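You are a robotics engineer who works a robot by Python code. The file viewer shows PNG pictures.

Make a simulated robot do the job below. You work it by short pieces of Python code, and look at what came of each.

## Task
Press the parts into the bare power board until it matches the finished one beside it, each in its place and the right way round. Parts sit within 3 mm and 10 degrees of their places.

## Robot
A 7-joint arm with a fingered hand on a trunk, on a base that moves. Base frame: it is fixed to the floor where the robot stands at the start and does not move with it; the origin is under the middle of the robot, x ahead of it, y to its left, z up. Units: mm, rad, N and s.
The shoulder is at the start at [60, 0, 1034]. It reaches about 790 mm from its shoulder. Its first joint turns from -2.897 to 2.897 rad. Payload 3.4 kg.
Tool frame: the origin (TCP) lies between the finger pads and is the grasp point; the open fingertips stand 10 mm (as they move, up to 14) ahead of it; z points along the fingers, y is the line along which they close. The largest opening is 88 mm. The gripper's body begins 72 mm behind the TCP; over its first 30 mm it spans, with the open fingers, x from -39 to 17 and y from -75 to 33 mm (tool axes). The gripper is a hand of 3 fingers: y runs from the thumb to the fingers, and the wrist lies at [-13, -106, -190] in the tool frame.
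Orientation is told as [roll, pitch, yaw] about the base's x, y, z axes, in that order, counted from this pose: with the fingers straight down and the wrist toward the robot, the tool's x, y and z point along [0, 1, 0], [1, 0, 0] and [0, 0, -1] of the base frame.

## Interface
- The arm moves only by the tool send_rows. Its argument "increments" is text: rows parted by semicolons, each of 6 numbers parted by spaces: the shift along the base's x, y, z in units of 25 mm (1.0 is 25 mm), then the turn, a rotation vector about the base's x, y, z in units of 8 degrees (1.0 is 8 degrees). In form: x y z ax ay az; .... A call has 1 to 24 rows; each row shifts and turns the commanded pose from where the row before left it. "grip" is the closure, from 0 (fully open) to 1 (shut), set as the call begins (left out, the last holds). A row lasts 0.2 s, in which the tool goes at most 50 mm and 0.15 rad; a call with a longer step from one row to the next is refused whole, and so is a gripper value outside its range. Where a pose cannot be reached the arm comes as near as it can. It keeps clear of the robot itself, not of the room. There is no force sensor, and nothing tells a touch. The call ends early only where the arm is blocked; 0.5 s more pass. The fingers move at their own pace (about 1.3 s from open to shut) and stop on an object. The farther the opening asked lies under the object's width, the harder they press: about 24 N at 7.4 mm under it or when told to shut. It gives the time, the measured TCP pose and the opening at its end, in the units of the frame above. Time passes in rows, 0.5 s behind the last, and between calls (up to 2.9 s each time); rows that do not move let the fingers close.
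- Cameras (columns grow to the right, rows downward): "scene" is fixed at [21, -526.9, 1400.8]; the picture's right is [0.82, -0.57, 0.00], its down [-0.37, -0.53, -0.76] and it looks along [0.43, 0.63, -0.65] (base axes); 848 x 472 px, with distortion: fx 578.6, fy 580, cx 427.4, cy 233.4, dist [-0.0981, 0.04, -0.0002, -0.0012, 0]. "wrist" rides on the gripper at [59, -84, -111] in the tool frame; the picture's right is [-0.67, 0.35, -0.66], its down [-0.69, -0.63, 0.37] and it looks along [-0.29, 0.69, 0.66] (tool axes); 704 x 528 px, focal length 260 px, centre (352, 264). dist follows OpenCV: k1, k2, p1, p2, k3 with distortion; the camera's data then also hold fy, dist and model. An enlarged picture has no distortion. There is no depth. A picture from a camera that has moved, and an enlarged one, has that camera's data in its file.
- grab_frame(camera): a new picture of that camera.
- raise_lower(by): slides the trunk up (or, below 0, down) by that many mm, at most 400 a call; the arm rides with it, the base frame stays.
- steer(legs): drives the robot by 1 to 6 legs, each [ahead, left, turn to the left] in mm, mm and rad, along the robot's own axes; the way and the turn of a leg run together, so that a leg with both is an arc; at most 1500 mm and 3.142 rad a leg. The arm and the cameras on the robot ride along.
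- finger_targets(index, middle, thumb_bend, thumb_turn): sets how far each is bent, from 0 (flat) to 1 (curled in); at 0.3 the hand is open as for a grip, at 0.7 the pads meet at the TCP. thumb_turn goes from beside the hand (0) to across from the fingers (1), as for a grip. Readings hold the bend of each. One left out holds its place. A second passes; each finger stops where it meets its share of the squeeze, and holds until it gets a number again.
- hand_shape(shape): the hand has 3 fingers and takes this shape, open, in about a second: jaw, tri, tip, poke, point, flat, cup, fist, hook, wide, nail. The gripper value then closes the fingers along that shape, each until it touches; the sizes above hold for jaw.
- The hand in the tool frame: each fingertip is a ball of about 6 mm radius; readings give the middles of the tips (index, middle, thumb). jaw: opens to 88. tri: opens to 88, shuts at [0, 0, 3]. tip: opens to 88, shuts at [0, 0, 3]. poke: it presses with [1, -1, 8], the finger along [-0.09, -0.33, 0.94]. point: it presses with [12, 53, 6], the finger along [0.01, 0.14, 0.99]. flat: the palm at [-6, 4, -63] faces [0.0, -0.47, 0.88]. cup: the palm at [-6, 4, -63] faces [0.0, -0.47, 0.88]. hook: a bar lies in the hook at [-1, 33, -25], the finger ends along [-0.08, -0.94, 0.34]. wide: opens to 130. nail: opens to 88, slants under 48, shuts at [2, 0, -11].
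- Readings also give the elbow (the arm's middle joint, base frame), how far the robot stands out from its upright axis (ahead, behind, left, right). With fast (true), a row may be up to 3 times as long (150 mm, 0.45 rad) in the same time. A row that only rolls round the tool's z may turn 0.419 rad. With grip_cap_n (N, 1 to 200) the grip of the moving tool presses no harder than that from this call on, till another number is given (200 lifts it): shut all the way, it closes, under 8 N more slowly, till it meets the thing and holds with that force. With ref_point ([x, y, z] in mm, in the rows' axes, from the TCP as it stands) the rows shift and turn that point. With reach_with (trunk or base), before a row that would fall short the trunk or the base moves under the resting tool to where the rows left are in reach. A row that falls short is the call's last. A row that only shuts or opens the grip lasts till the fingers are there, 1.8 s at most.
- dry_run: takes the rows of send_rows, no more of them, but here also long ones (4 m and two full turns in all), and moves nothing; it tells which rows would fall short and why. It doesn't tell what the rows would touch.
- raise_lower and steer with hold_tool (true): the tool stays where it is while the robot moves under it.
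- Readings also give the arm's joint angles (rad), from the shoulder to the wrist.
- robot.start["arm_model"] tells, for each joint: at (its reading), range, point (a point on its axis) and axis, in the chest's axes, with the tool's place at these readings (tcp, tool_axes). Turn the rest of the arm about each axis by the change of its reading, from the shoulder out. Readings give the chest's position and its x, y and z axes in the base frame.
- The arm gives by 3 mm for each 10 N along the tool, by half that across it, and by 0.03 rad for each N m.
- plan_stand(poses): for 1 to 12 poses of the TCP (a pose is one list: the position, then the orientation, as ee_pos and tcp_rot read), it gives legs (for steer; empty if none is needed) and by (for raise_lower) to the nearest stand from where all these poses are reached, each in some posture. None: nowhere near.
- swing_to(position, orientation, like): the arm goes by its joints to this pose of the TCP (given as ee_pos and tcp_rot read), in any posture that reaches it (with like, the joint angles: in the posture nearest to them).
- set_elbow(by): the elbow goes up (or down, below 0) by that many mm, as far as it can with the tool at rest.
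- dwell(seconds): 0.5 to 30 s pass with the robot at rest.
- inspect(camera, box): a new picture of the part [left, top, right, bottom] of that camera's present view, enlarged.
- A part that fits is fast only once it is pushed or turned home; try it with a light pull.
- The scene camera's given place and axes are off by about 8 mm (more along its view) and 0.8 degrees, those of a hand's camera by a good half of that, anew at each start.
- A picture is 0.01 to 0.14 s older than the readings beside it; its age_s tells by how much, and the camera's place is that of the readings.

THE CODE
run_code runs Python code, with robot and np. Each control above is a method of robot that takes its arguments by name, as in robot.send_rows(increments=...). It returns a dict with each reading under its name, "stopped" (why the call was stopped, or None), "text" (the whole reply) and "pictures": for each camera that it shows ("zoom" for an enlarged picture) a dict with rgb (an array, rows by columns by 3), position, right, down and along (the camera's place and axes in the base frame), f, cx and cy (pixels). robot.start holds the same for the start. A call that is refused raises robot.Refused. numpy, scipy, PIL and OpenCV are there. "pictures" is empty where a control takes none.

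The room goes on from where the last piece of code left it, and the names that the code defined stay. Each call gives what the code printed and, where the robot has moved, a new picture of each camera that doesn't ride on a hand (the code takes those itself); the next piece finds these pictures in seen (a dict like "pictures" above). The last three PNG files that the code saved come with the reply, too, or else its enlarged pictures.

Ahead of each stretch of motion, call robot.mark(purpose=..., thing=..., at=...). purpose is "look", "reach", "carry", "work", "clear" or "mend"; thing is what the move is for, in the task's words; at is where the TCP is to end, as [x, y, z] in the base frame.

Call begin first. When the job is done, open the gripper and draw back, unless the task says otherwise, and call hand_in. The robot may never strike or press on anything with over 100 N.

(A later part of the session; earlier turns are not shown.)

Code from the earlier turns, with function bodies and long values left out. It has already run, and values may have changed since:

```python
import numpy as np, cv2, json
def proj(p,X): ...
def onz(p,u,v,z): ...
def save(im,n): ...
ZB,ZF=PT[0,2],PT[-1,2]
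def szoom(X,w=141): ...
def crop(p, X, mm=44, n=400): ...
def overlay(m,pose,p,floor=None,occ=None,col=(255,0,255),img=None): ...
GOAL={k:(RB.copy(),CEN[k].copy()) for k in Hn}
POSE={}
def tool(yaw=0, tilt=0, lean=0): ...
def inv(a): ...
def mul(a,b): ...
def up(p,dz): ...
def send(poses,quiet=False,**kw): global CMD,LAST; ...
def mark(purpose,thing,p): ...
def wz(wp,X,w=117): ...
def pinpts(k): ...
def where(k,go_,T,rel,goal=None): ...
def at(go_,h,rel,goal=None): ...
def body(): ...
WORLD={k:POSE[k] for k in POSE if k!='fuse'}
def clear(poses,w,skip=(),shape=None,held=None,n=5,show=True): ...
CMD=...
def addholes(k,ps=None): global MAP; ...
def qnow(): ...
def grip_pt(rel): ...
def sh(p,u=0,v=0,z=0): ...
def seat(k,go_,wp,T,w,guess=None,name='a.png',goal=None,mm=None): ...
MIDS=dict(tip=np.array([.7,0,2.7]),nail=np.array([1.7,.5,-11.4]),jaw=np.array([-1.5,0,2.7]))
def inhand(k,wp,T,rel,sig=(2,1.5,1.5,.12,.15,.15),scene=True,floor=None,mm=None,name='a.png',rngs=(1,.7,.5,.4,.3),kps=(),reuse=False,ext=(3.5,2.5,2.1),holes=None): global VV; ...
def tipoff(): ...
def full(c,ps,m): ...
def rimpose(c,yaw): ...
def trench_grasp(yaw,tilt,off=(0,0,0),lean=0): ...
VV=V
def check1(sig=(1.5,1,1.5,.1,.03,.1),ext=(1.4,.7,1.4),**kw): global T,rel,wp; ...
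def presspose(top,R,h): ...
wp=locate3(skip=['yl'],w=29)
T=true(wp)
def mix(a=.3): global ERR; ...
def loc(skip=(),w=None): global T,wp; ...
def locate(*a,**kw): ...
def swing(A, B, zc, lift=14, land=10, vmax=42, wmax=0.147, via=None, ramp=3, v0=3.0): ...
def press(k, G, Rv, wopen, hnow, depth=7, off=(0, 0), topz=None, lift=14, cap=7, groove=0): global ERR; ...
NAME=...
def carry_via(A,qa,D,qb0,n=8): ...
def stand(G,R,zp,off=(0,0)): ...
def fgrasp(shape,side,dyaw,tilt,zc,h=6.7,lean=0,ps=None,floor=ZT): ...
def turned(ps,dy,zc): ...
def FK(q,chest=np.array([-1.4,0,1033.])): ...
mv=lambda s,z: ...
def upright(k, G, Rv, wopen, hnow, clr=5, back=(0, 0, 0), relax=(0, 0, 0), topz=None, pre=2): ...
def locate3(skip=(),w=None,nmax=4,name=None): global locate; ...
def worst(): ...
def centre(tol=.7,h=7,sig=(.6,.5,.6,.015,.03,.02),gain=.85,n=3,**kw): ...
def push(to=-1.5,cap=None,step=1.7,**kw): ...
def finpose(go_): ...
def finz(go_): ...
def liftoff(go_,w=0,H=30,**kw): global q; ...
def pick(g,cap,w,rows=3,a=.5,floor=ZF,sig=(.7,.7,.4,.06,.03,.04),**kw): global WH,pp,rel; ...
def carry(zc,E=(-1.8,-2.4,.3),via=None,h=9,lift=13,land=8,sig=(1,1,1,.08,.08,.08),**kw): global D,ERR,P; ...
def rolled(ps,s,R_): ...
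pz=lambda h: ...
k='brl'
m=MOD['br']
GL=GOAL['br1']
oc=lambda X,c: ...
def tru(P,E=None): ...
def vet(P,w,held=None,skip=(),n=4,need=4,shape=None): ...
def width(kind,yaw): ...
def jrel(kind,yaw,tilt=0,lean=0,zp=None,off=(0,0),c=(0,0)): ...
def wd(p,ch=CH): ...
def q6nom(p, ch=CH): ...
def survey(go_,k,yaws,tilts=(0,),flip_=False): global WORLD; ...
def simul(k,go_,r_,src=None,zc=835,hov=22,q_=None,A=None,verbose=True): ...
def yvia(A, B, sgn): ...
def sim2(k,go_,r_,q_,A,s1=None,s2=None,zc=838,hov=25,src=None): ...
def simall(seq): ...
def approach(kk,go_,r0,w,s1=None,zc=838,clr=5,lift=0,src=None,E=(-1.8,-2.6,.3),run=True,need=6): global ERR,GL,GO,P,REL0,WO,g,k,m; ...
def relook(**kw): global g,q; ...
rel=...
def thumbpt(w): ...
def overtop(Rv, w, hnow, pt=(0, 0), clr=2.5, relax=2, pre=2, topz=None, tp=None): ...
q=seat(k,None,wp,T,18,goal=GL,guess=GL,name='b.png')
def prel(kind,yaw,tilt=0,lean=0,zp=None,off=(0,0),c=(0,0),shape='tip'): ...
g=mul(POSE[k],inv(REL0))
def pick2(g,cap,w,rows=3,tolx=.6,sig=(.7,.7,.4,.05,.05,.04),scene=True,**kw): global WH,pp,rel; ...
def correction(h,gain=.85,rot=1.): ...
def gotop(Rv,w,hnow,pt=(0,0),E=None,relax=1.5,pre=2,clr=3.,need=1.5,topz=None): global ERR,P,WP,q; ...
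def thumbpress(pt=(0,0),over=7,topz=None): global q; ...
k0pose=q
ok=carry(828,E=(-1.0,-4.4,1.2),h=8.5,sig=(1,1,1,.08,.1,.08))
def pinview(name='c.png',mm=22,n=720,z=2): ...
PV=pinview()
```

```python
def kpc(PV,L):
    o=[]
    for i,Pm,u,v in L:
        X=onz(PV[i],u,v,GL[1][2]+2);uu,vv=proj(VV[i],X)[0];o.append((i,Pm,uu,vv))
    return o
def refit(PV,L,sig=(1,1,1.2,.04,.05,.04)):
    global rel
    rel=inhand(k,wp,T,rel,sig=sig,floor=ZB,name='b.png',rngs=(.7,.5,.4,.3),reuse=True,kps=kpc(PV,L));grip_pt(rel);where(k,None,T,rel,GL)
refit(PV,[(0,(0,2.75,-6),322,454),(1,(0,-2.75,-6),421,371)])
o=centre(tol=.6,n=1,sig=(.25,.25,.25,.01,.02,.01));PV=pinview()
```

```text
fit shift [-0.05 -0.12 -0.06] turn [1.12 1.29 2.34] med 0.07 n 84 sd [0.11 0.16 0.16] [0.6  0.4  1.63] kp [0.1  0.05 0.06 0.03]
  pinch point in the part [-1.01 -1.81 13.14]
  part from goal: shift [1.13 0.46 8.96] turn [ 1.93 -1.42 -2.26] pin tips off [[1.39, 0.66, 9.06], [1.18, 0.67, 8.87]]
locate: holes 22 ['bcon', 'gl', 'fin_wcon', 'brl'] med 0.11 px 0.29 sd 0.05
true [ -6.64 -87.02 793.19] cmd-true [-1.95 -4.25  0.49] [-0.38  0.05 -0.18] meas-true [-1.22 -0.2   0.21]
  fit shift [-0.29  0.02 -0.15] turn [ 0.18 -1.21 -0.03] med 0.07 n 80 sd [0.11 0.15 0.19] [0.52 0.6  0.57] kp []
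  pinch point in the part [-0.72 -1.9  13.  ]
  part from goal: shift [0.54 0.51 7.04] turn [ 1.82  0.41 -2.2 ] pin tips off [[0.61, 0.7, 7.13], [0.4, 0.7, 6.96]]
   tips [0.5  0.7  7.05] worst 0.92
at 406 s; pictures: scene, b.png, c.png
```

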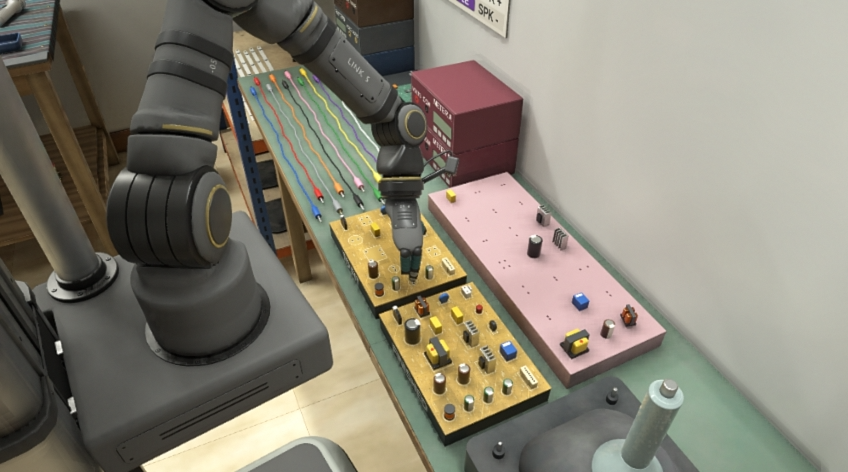

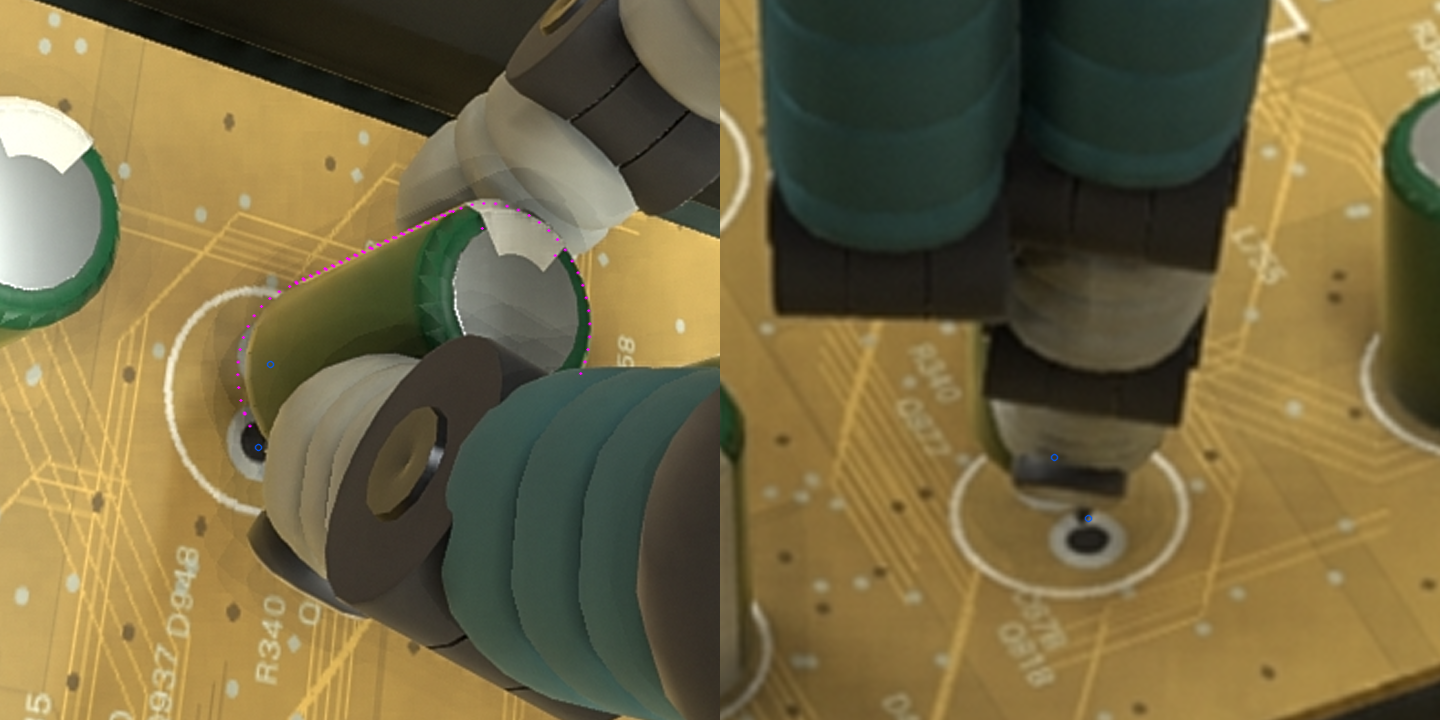

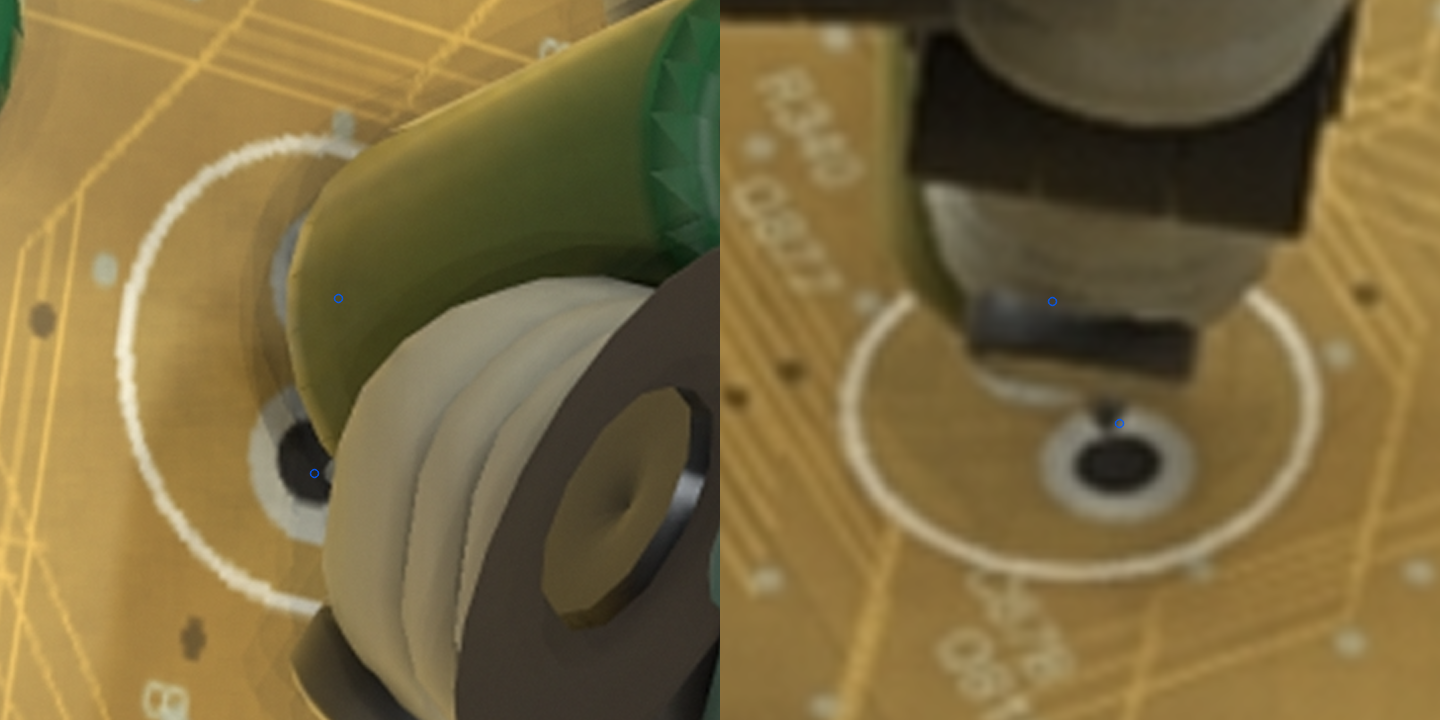

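```python
refit(PV,[(0,(0,2.75,-6),333,471),(1,(0,-2.75,-6),386,426)],sig=(.5,.5,.5,.03,.05,.02))
o=tipoff();print(o,finz('g2'))
if np.abs(o[:2]).max()<1.2:
    A=sh(CMD,-o[0],-o[1],0);mark('work',NAME[k],at(None,0,rel,GL))
    send([up(A,-z) for z in (.2,1.4,3.1,4.8,6.5,8.2,o[2]+2.7)],grip_cap_n=7)
    loc([k]);q=seat(k,None,wp,T,12.5,goal=GL,guess=up(GL,.8),name='a.png')
```

```text
fit shift [ 0.01  0.02 -0.21] turn [-0.93 -1.34 -0.02] med 0.07 n 84 sd [0.1  0.14 0.14] [0.55 0.39 1.02] kp [-0.01  0.02 -0.01  0.02]
  pinch point in the part [-0.72 -1.88 12.79]
  part from goal: shift [0.17 0.41 7.23] turn [ 1.49  2.01 -2.19] pin tips off [[0.07, 0.57, 7.31], [-0.14, 0.57, 7.17]]
[-0.03  0.57  7.24] -0.48
t 407.8 stop None at [ -7.42 -89.38 785.3 ] off [1.13 2.46 1.56] [ 0.05 -0.24  0.1 ] w 5.6 
  tips [[1.4, 7.0, 4.0], [-6.8, -2.0, -48.3], [0.2, -12.0, 1.9]] q [-0.913, 0.724, -0.707, 2.075, 0.019, 0.944, 2.374] chest [0.4, 1.2, 1034.5]
locate: holes 20 ['bcon', 'gl', 'fin_wcon', 'brl'] med 0.11 px 0.34 sd 0.04
true [ -6.88 -87.98 784.76] cmd-true [-1.67 -3.86 -1.02]
  coarse [ 0.34 -0.36 -1.4 ] score 0.61
  SEAT ga shift [ 0.21 -0.18 -0.08] turn [ 2.47  2.29 -0.12]
at 408 s; pictures: scene, b.png, a.png
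```

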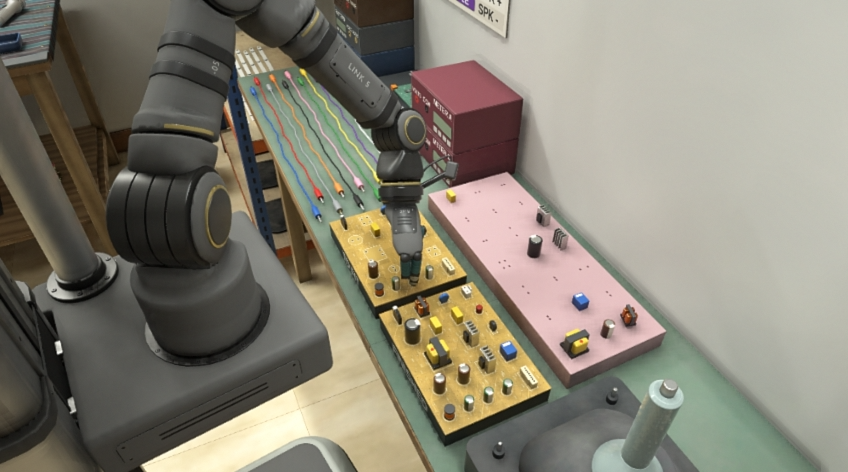

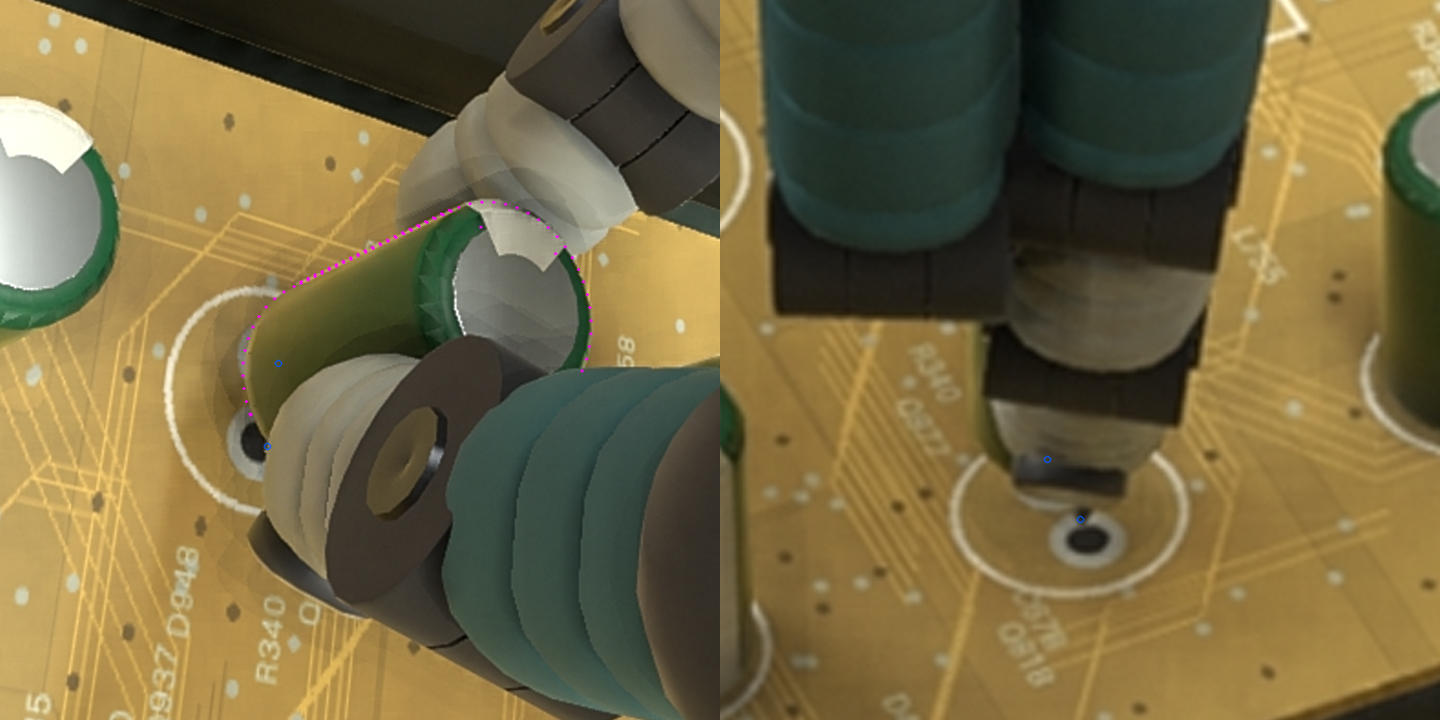

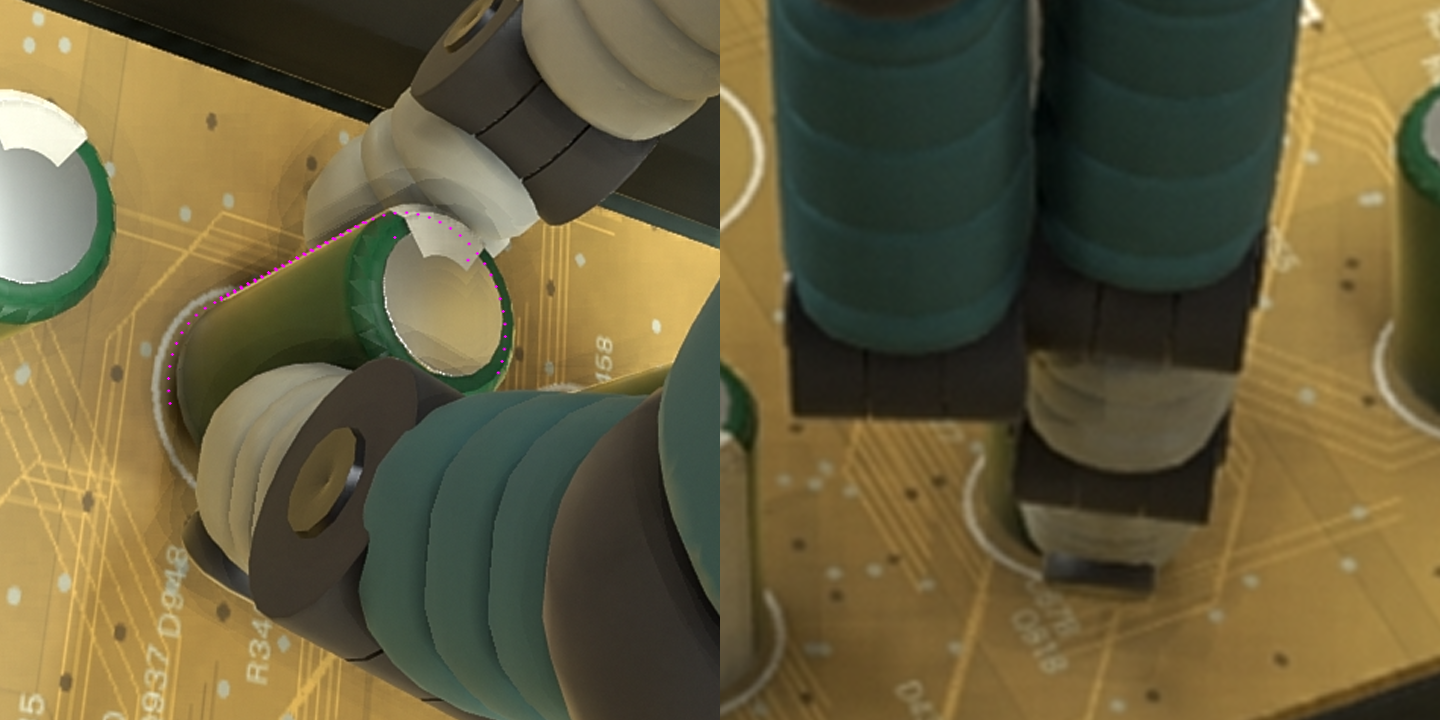

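```python
Rv=tool(-85);gotop(Rv,24,.8)
```

```text
clear [('ga', (1.6, 'f', 3)), ('board', (3.9, 'f', 0)), ('gl', (12.8, 'f', 0)), ('fin_choke', (13.1, 'f', 0))]
   end [-1.16  0.63 -0.9   2.3  -0.19  0.69  2.1 ] margins [1.7  1.32 1.66 0.27 2.67 1.07 0.65] err 0.0 maxstep 0.06
  rows 10 max step 5.8 0.102 ok
t 411.2 stop None at [  -3.24 -105.23  804.  ] off [ 2.67  2.13 -0.32] [ 0.07 -0.11 -0.05] w 25.8 
  tips [[0.3, 18.0, 2.9], [-6.6, -3.3, -40.0], [-0.6, -19.5, 1.5]] q [-1.065, 0.574, -0.805, 2.281, -0.304, 0.71, 2.192] chest [0.7, 1.2, 1034.4]
locate: holes 21 ['brl', 'bcon', 'gl', 'gb'] med 0.1 px 0.29 sd 0.07
true [  -4.28 -103.6   804.38] cmd-true [-1.64 -3.76 -0.06]
  coarse [ 0.34 -0.01 -1.75] score 0.58
  SEAT ga shift [ 0.03 -0.08 -0.38] turn [ 1.91  1.51 -1.26]
  thumb over goal [ 0.1  -0.17 31.27] top [ 0.56 -0.75 19.6 ]
at 411 s; pictures: scene, b.png
```

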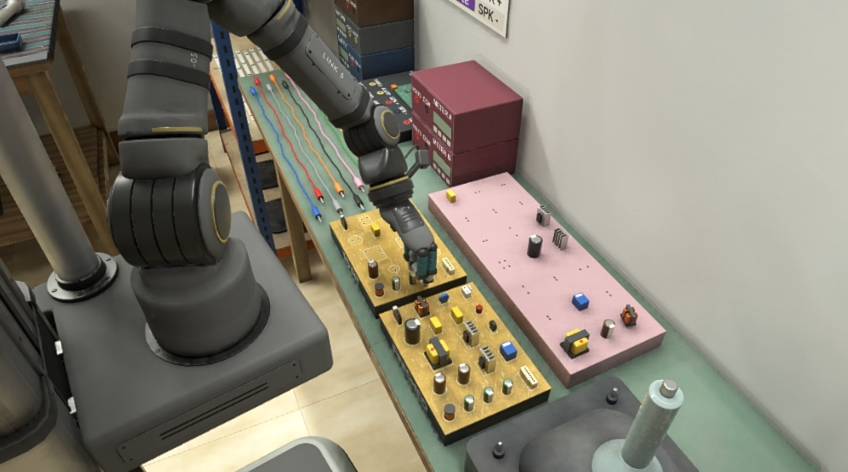

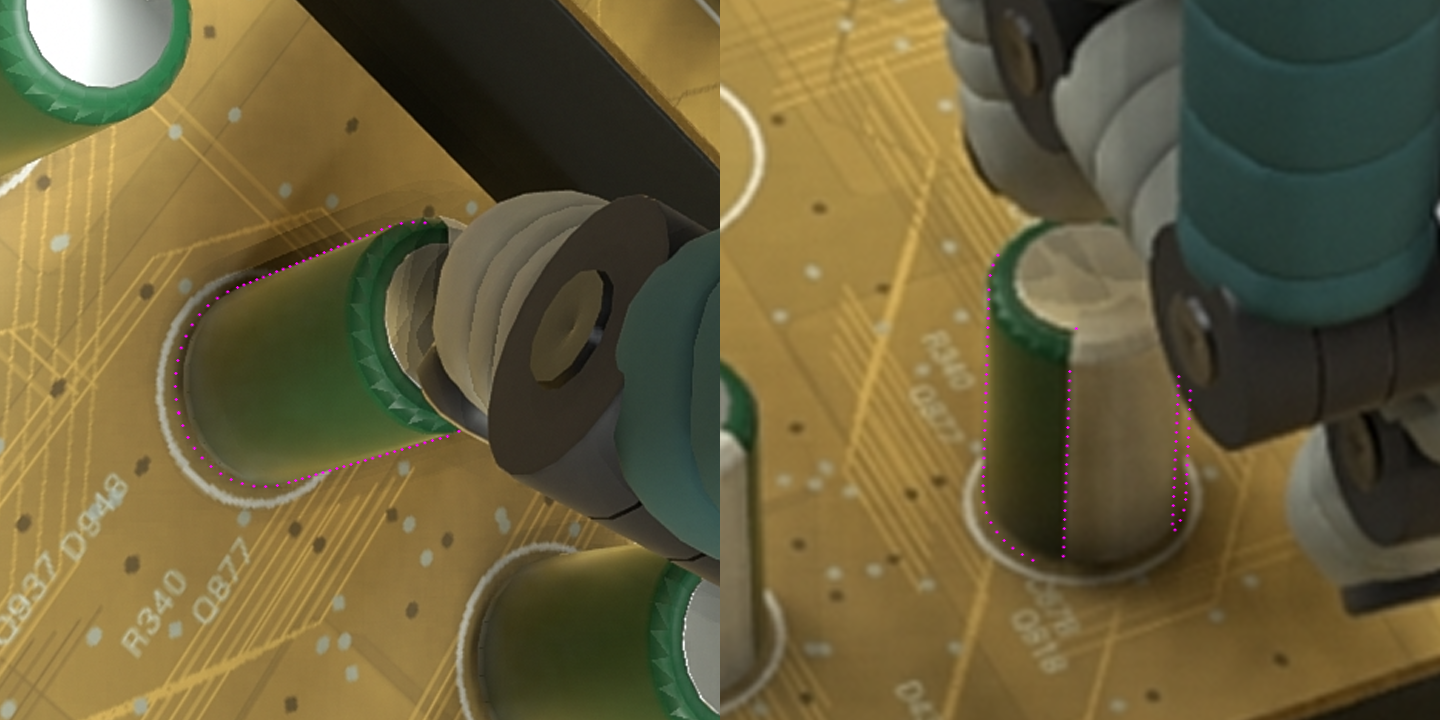

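```python
q=(q[0],q[1]+[0,0,.7]);thumbpress(over=7)
ok=liftoff('g2',24,H=28)
```

```text
t 412.6 stop None at [  -4.25 -102.65  799.3 ] off [1.77 4.54 6.95] [ 0.49 -0.3   0.18] w 27.1 
  tips [[0.3, 18.0, 2.9], [-6.6, -3.3, -40.0], [-0.6, -19.5, 1.5]] q [-1.051, 0.593, -0.789, 2.278, -0.29, 0.686, 2.192] chest [-2.6, 1.6, 1034.2]
locate: holes 21 ['brl', 'bcon', 'gl', 'gb'] med 0.1 px 0.28 sd 0.07
true [  -4.07 -102.33  798.63] cmd-true [-1.94 -4.86 -6.29]
  thumb over goal [ 0.29  1.11 25.65]
  coarse [ 0.34 -0.01 -1.05] score 0.67
  SEAT ga shift [ 0.34  0.53 -0.36] turn [-1.37  2.2  -1.23]
locate: holes 22 ['brl', 'bcon', 'gl', 'gb'] med 0.1 px 0.26 sd 0.08
true [  -4.42 -103.08  819.11] cmd-true [-1.59 -4.11  1.23]
  coarse [-0.01 -0.01 -1.05] score 0.75
  SEAT ga shift [ 0.24  0.48 -0.58] turn [ 1.08 -0.74 -0.88]
  finished board reads -0.48 seated
at 414 s; pictures: scene, b.png
```

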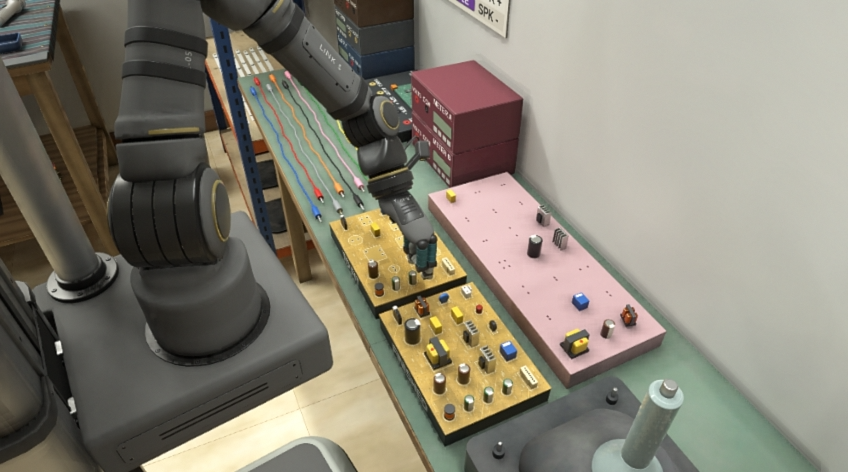

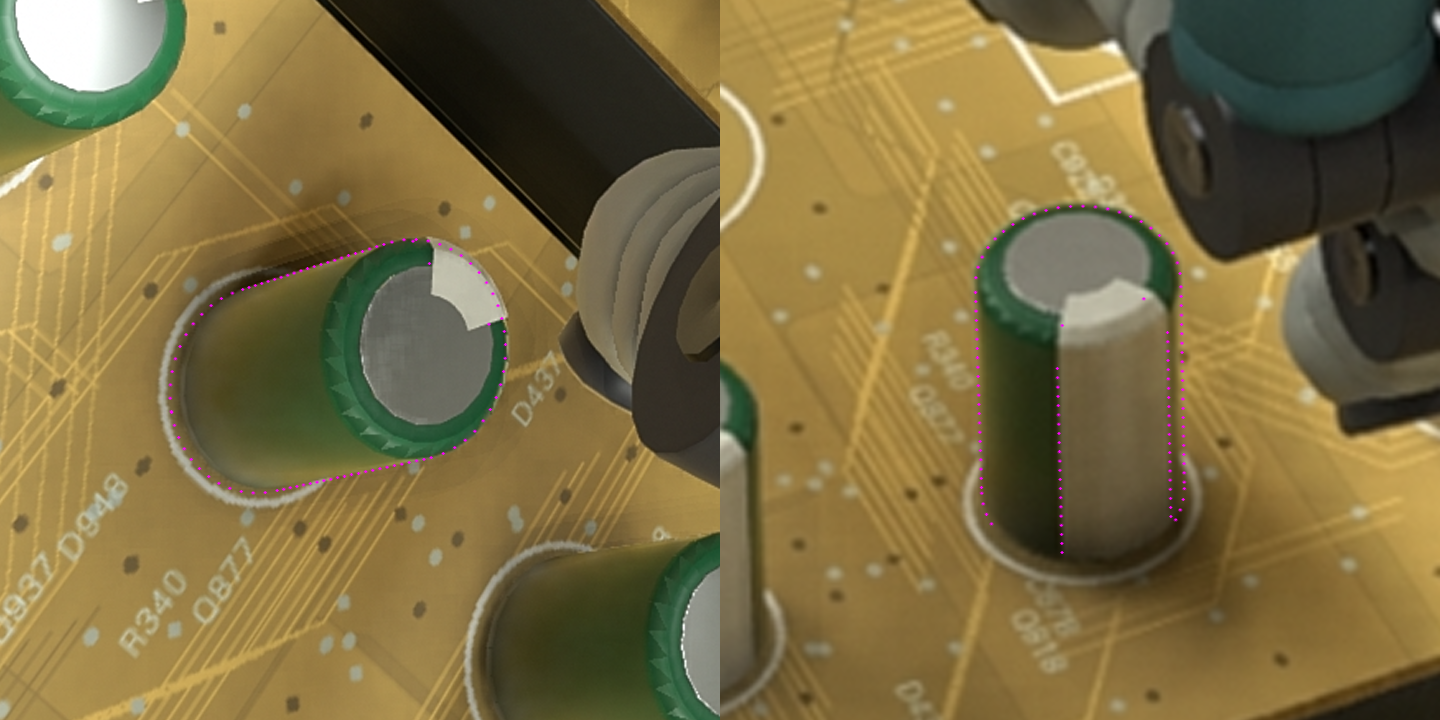

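```python
for tl_ in(0,10,18,25):
    r0=jrel('y',0,tl_,zp=10);print(tl_);sim2('ya','y2',r0,qnow(),CMD)
    clear(mul(POSE['ya'],inv(r0)),22,shape='jaw',n=4);clear(mul(GOAL['y2'],inv(r0)),19,shape='jaw',n=4)
clear(T,88,shape='jaw')
```

```text
0
y2
    rows 17 end [-0.84  0.74 -0.55  1.92 -0.71  0.04  1.37] travel 4.0 maxstep 0.12 min|q6| 0.04 margin 0.27
    rows 11 end [-1.53  0.71 -1.01  2.39 -0.63 -0.14  1.57] travel 2.8 maxstep 0.28 min|q6| 0.01 margin 0.17
  clear [('foam', (3.4, 'f', 0)), ('ya', (4.6, 'f', 0)), ('bench', (38.3, 'f', 0)), ('meter', (38.9, 'f', 0))]
  clear [('board', (3.4, 'f', 0)), ('yl', (4.8, 'f', 0)), ('fuse', (8.8, 'f', 0)), ('wcon', (19.2, 'f', 0))]
10
y2
    rows 17 end [-0.9   0.78 -0.54  1.83 -0.71  0.25  1.33] travel 3.7 maxstep 0.11 min|q6| 0.25 margin 0.27
    rows 11 end [-1.48  0.68 -0.89  2.3  -0.85  0.12  1.72] travel 2.7 maxstep 0.21 min|q6| 0.12 margin 0.26
  clear [('foam', (3.1, 'f', 0)), ('ya', (4.6, 'f', 0)), ('meter', (27.6, 'f', 0)), ('bench', (38.0, 'f', 0))]
  clear [('board', (3.1, 'f', 0)), ('yl', (4.5, 'f', 0)), ('fuse', (8.8, 'f', 0)), ('wcon', (17.1, 'f', 0))]
18
y2
    rows 17 end [-0.92  0.83 -0.52  1.75 -0.71  0.4   1.29] travel 3.6 maxstep 0.11 min|q6| 0.40 margin 0.27
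    rows 11 end [-1.38  0.66 -0.74  2.22 -0.88  0.34  1.67] travel 2.3 maxstep 0.16 min|q6| 0.34 margin 0.34
  clear [('foam', (2.4, 'f', 0)), ('ya', (4.6, 'f', 0)), ('meter', (19.0, 'f', 0)), ('bench', (37.3, 'f', 0))]
  clear [('board', (2.4, 'f', 0)), ('yl', (4.1, 'f', 0)), ('fuse', (8.6, 'f', 0)), ('wcon', (15.2, 'f', 0))]
25
y2
    rows 17 end [-0.94  0.89 -0.51  1.68 -0.72  0.54  1.25] travel 3.6 maxstep 0.11 min|q6| 0.54 margin 0.27
    rows 11 end [-1.33  0.68 -0.65  2.14 -0.85  0.5   1.6 ] travel 2.0 maxstep 0.15 min|q6| 0.50 margin 0.42
  clear [('foam', (1.6, 'f', 0)), ('ya', (4.6, 'f', 0)), ('meter', (11.9, 'f', 0)), ('bench', (36.5, 'f', 0))]
  clear [('board', (1.6, 'f', 0)), ('yl', (3.9, 'f', 0)), ('fuse', (8.5, 'f', 0)), ('wcon', (13.1, 'f', 0))]
  clear [('fin_choke', (19.3, 'f', 0)), ('fin_bdisc', (27.1, 'f', 0)), ('ga', (30.4, 'f', 0)), ('fin_y1', (31.5, 'f', 0)), ('fin_y2', (31.9, 'f', 0))]
at 414 s; pictures: none, as the robot has not moved
```

```python
r0=jrel('y',0,14,zp=10.5)
robot.mark(purpose='reach',thing='yellow capacitor',at=[round(float(v),1) for v in mul(POSE['ya'],inv(r0))[1]])
LAST=robot.hand_shape(shape='jaw');SHAPE='jaw';MID=MIDS['jaw']
approach('ya','y2',r0,22,zc=830,E=(-1.6,-4,.8))
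Xf=finpose('y2')[1]+[0,0,8];c2=crop(szoom(Xf),Xf,46,720);save(overlay(m,finpose('y2'),c2,ZB,None),'c.png')
```

```text
clear [('ya', (10.6, 'f', 15)), ('foam', (21.8, 'f', 15)), ('meter', (23.3, 'f', 14)), ('ga', (29.8, 'f', 0))]
   end [-0.9   0.73 -0.52  1.83 -0.72  0.36  1.28] margins [1.71 1.33 1.69 0.27 2.14 1.23 0.83] err 0.0 maxstep 0.11
  rows 16 max step 20.7 0.136 ok
t 418.9 stop None at [138.84  71.89 806.4 ] off [ 0.19  3.18 -1.07] [-0.1  -0.17 -0.25] w 23.0 
  tips [[5.4, 16.7, 3.0], [-8.9, 17.1, 4.1], [0.0, -17.7, 2.0]] q [-0.895, 0.745, -0.515, 1.808, -0.721, 0.363, 1.285] chest [0.6, 1.4, 1033.4]
locate: holes 14 ['wcon', 'fuse', 'big'] med 0.12 px 0.13 sd 0.11
true [139.61  72.4  805.63] cmd-true [-0.96 -3.69  1.84]
  fit shift [-0.09  0.06  0.02] turn [-0.62 -0.28 -1.24] med 0.07 n 258 sd [0.05 0.06 0.08] [0.47 0.43 0.38] kp []
  moved [-0.05 -0.04  0.02] [-0.57 -0.37 -1.24] at [140.2   70.56 775.43]
  clear [('foam', (3.4, 'f', 1)), ('ya', (4.7, 'f', 1)), ('meter', (23.2, 'f', 0)), ('bench', (38.2, 'f', 1))]
at 419 s; pictures: scene, a.png, c.png
```

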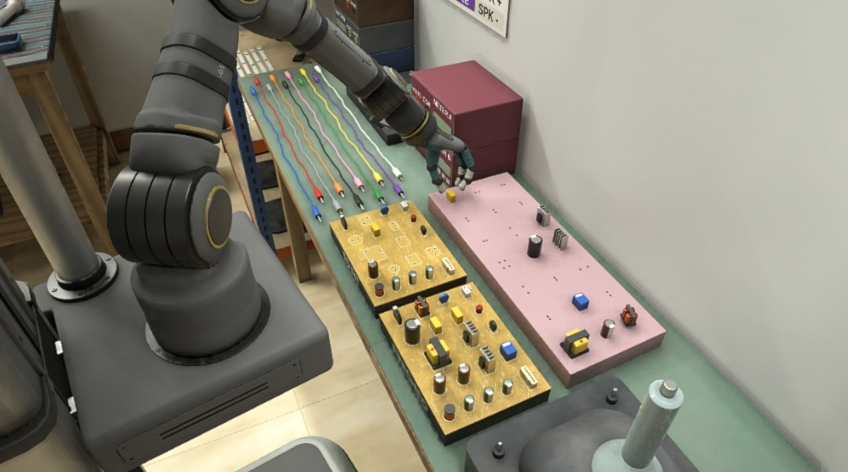

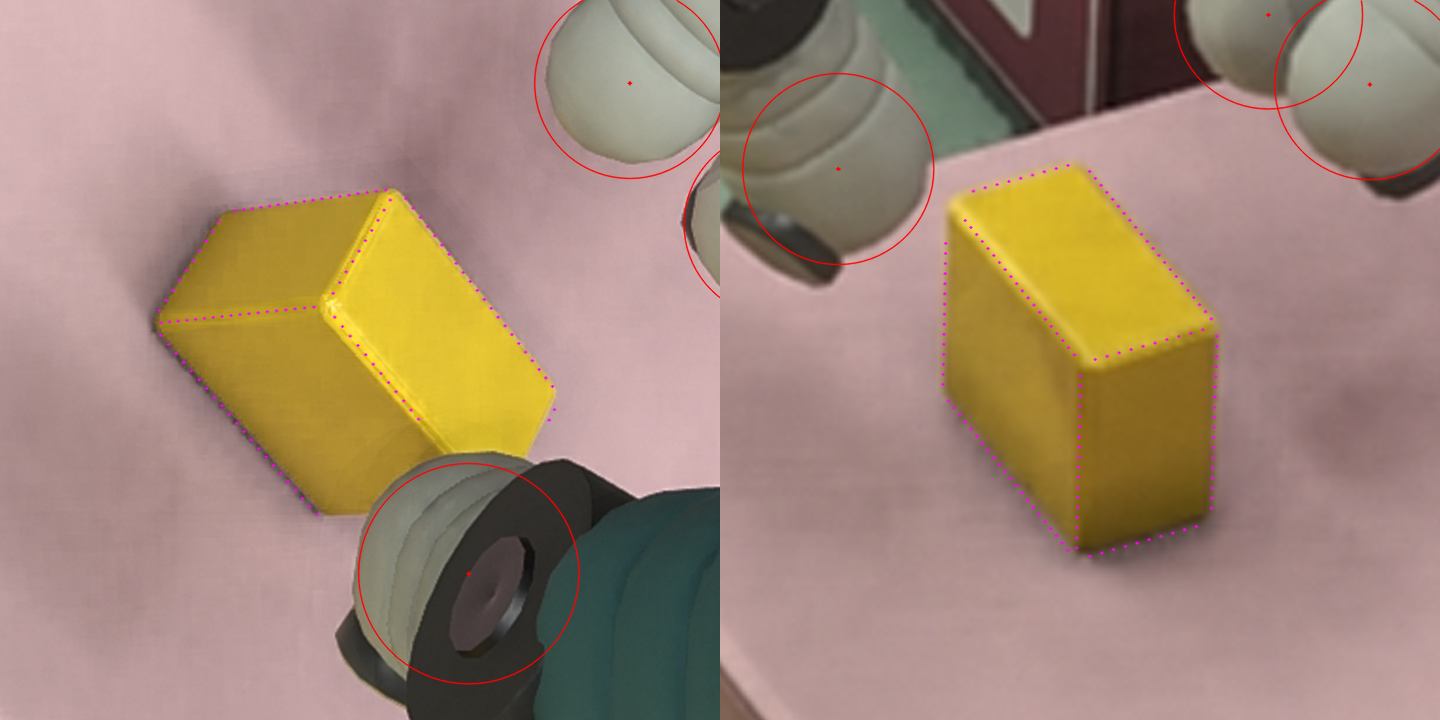

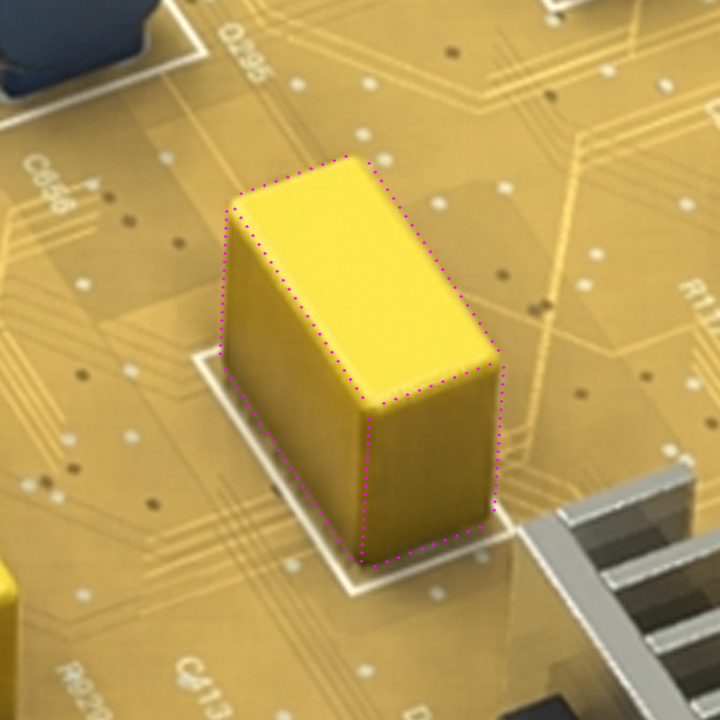

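```python
POSE[k]=q;WORLD[k]=q;k0pose=q
ok=pick2(g,12,10);print(ok)
```

```text
locate: holes 0 ['wcon'] med 0.07 px None sd 1.51
true [140.26  73.25 789.89] cmd-true [-1.02 -3.15  0.84]
  off before [ 0.    0.09 -1.79]
t 421.2 stop None at [139.09  72.23 787.8 ] off [-0.15  2.13 -1.2 ] [ 0.11 -0.28 -0.11] w 7.7 
  tips [[4.7, 7.9, 2.9], [-8.0, 7.0, 3.1], [-0.3, -10.2, 1.6]] q [-0.92, 0.815, -0.536, 1.785, -0.717, 0.346, 1.34] chest [0.7, 1.4, 1033.4]
locate: holes 0 ['wcon'] med 0.07 px None sd 1.5
true [140.54  72.56 787.83] cmd-true [-1.3  -2.46  1.17]
  off [-0.14  0.37  0.38]
  coarse [-0.35 -1.05  0.  ] score 0.54
  fit shift [-0.71 -1.56 -0.41] turn [-4.51 -0.34  0.2 ] med 0.07 n 184 sd [0.09 0.06 0.09] [0.66 0.57 0.53] kp []
  pinch point in the part [1.91 0.36 9.49]
   [139.41  69.93 775.98] [-0.34 -4.43  0.88]
True
at 421 s; pictures: scene, b.png
```

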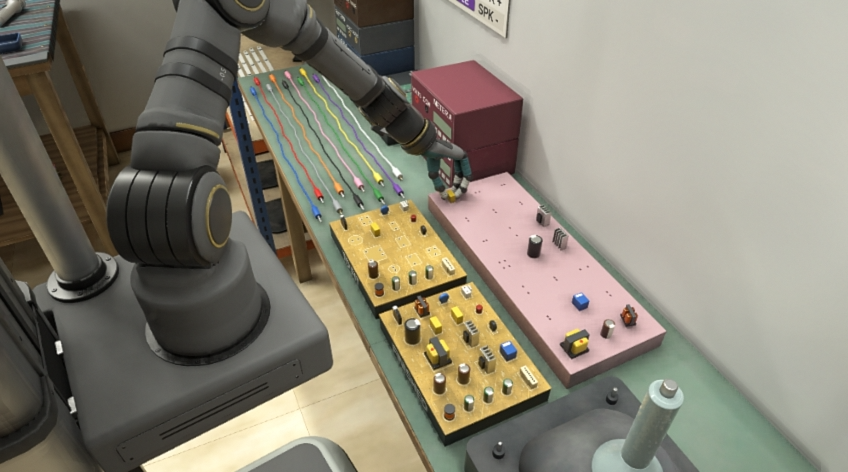

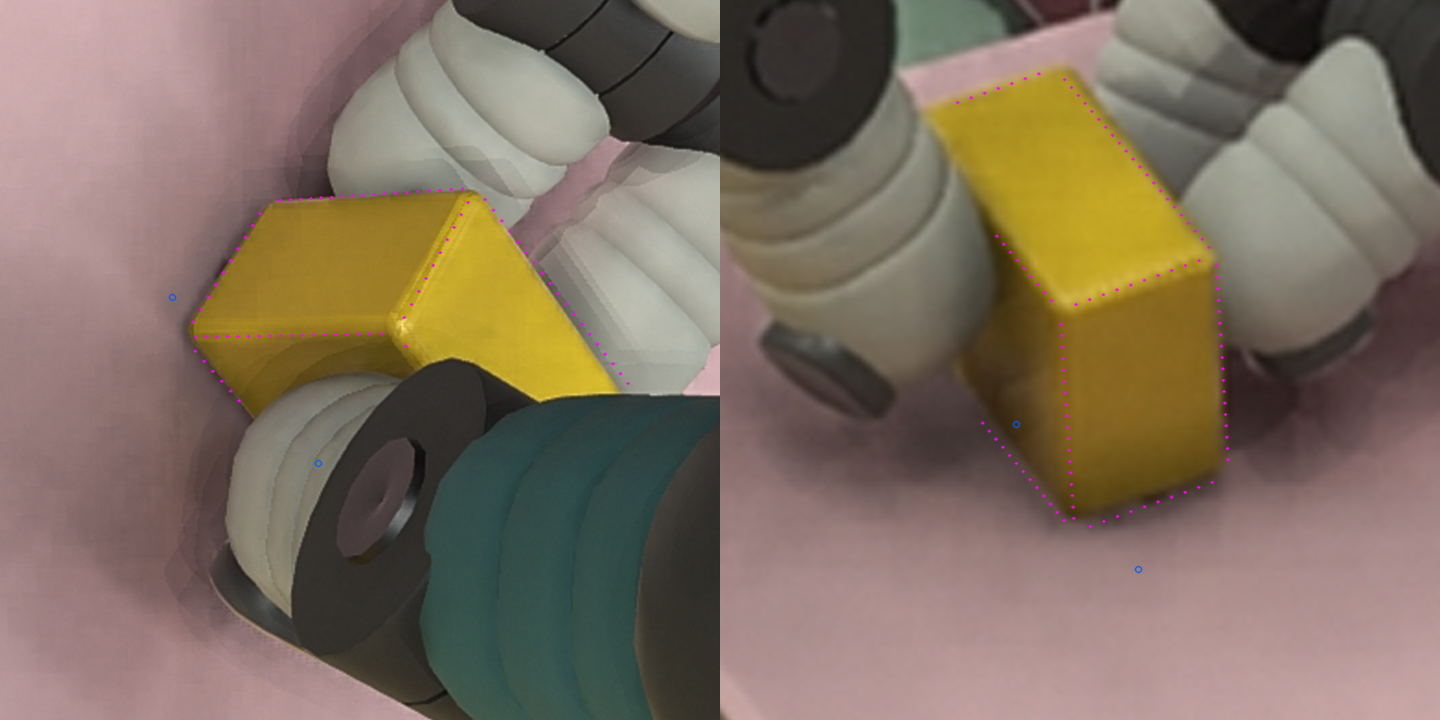

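```python
ok=carry(822,E=(-1.4,-3.6,1.0),h=9,sig=(1,1,1,.1,.08,.08));print(ok)
if ok: addholes(k,k0pose)
```

```text
clear [('foam', (-3.8, 'p', 0)), ('board', (2.4, 'p', 10)), ('fuse', (14.1, 'f', 10)), ('yl', (14.9, 'f', 10))]
   end [-1.26  0.58 -0.69  2.23 -0.83  0.29  1.57] margins [1.61 1.26 1.88 0.33 2.03 1.62 1.43] err 0.0 maxstep 0.14
  rows 11 max step 39.7 0.027 ok
t 423.9 stop None at [ 22.78  52.21 792.7 ] off [0.87 1.89 0.42] [ 0.16 -0.12 -0.18] w 6.8 
  tips [[4.7, 7.9, 2.9], [-8.0, 7.0, 3.1], [0.1, -10.8, 2.3]] q [-1.218, 0.576, -0.649, 2.218, -0.862, 0.302, 1.59] chest [0.4, 1.5, 1033.4]
locate: holes 26 ['rect', 'yl', 'bdisc', 'wcon'] med 0.11 px 0.27 sd 0.04
true [ 23.55  52.96 792.12] cmd-true [-1.64 -2.65  0.16] [-0.15 -0.    0.11] meas-true [-0.77 -0.75  0.58]
  coarse [ 0.35  0.35 -0.35] score 0.55
  fit shift [-0.16  0.73  0.16] turn [1.54 2.5  3.82] med 0.05 n 203 sd [0.1  0.06 0.11] [0.43 0.58 0.52] kp []
  pinch point in the part [1.17 0.51 9.65]
  part from goal: shift [ 0.85 -0.61  9.68] turn [ 2.35  0.58 -4.36] pin tips off [[1.37, -0.39, 9.99], [0.23, -0.33, 9.38]]
[ 0.8  -0.36  9.69]
True
holes added ya [[140.32, 78.34], [140.32, 63.35]]
at 424 s; pictures: scene, a.png
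```

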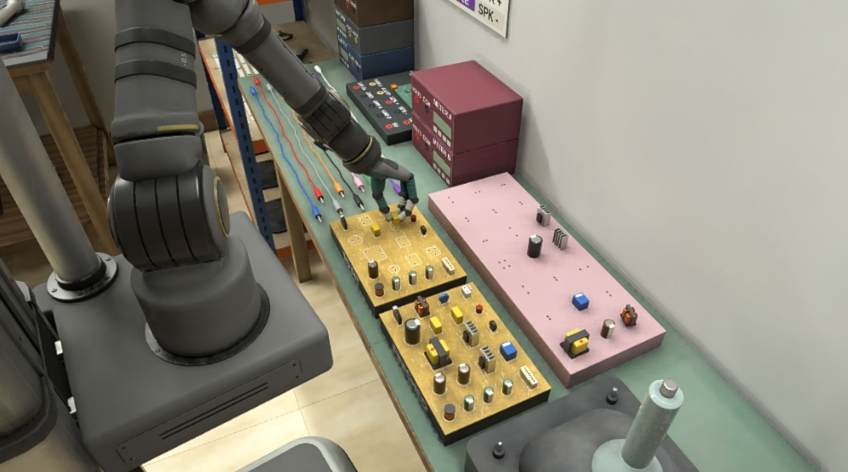

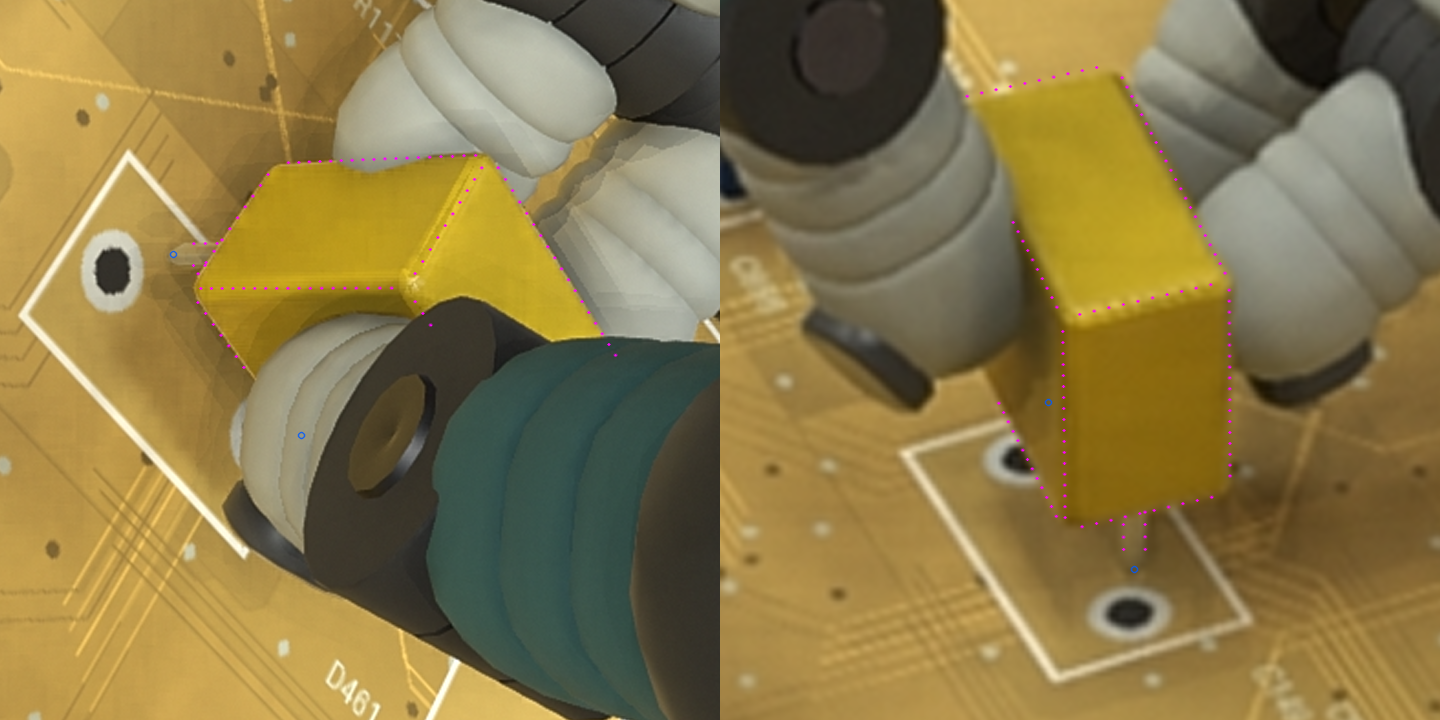

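```python
o=centre(tol=.65,sig=(.6,.5,.6,.03,.03,.04))
if worst()<.75:
    print(finz('y2'));d=push(-3.5)
```

```text
locate: holes 28 ['rect', 'yl', 'bdisc', 'wcon'] med 0.11 px 0.3 sd 0.04
true [ 22.12  54.89 789.99] cmd-true [-1.17 -3.67 -0.44] [ 0.06  0.04 -0.02] meas-true [-0.73 -0.27 -0.19]
  fit shift [ 0.05  0.02 -0.06] turn [-0.66 -0.07 -0.18] med 0.05 n 204 sd [0.09 0.06 0.09] [0.43 0.52 0.51] kp []
  pinch point in the part [1.15 0.45 9.6 ]
  part from goal: shift [-0.18  0.9   7.64] turn [ 0.55 -0.42  0.48] pin tips off [[-0.2, 0.96, 7.71], [-0.07, 0.96, 7.57]]
   tips [-0.14  0.96  7.64] worst 0.98
locate: holes 25 ['rect', 'yl', 'bdisc', 'wcon'] med 0.11 px 0.29 sd 0.04
true [ 21.98  53.83 788.83] cmd-true [-0.91 -3.42  0.08] [-0.06  0.1  -0.1 ] meas-true [-0.09 -1.76  0.87]
  fit shift [-0.07  0.16  0.14] turn [-0.88  0.58  0.7 ] med 0.05 n 202 sd [0.09 0.06 0.09] [0.45 0.54 0.5 ] kp []
  pinch point in the part [0.99 0.55 9.73]
  part from goal: shift [ 0.02 -0.13  6.33] turn [ 1.27 -1.47  0.07] pin tips off [[0.16, 0.0, 6.5], [0.19, 0.01, 6.17]]
   tips [0.18 0.   6.33] worst 0.19
-0.01
t 426.6 stop None at [ 22.23  52.53 782.2 ] off [1.25 2.12 3.13] [-0.02 -0.17  0.17] w 6.9 
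  tips [[4.7, 7.9, 2.9], [-8.0, 7.0, 3.1], [0.1, -10.8, 2.3]] q [-1.281, 0.641, -0.7, 2.229, -0.927, 0.232, 1.627] chest [-0.0, 1.5, 1033.4]
locate: holes 28 ['rect', 'yl', 'bdisc', 'wcon'] med 0.12 px 0.31 sd 0.04
true [ 22.49  53.74 782.18] cmd-true [-1.51 -3.34 -3.11]
  coarse [-0.35 -0.35 -0.7 ] score 0.66
  fit shift [-0.38 -0.09 -0.22] turn [ 1.25 -0.76  1.  ] med 0.07 n 192 sd [0.09 0.07 0.09] [0.6  0.59 0.5 ] kp []
  pinch point in the part [1.02 0.86 9.41]
  part from goal: shift [ 0.32 -0.68  0.02] turn [ 0.26 -0.59 -1.16] pin tips off [[0.54, -0.66, 0.06], [0.23, -0.66, -0.01]]
[ 0.39 -0.66  0.02]
at 427 s; pictures: scene, b.png, a.png
```

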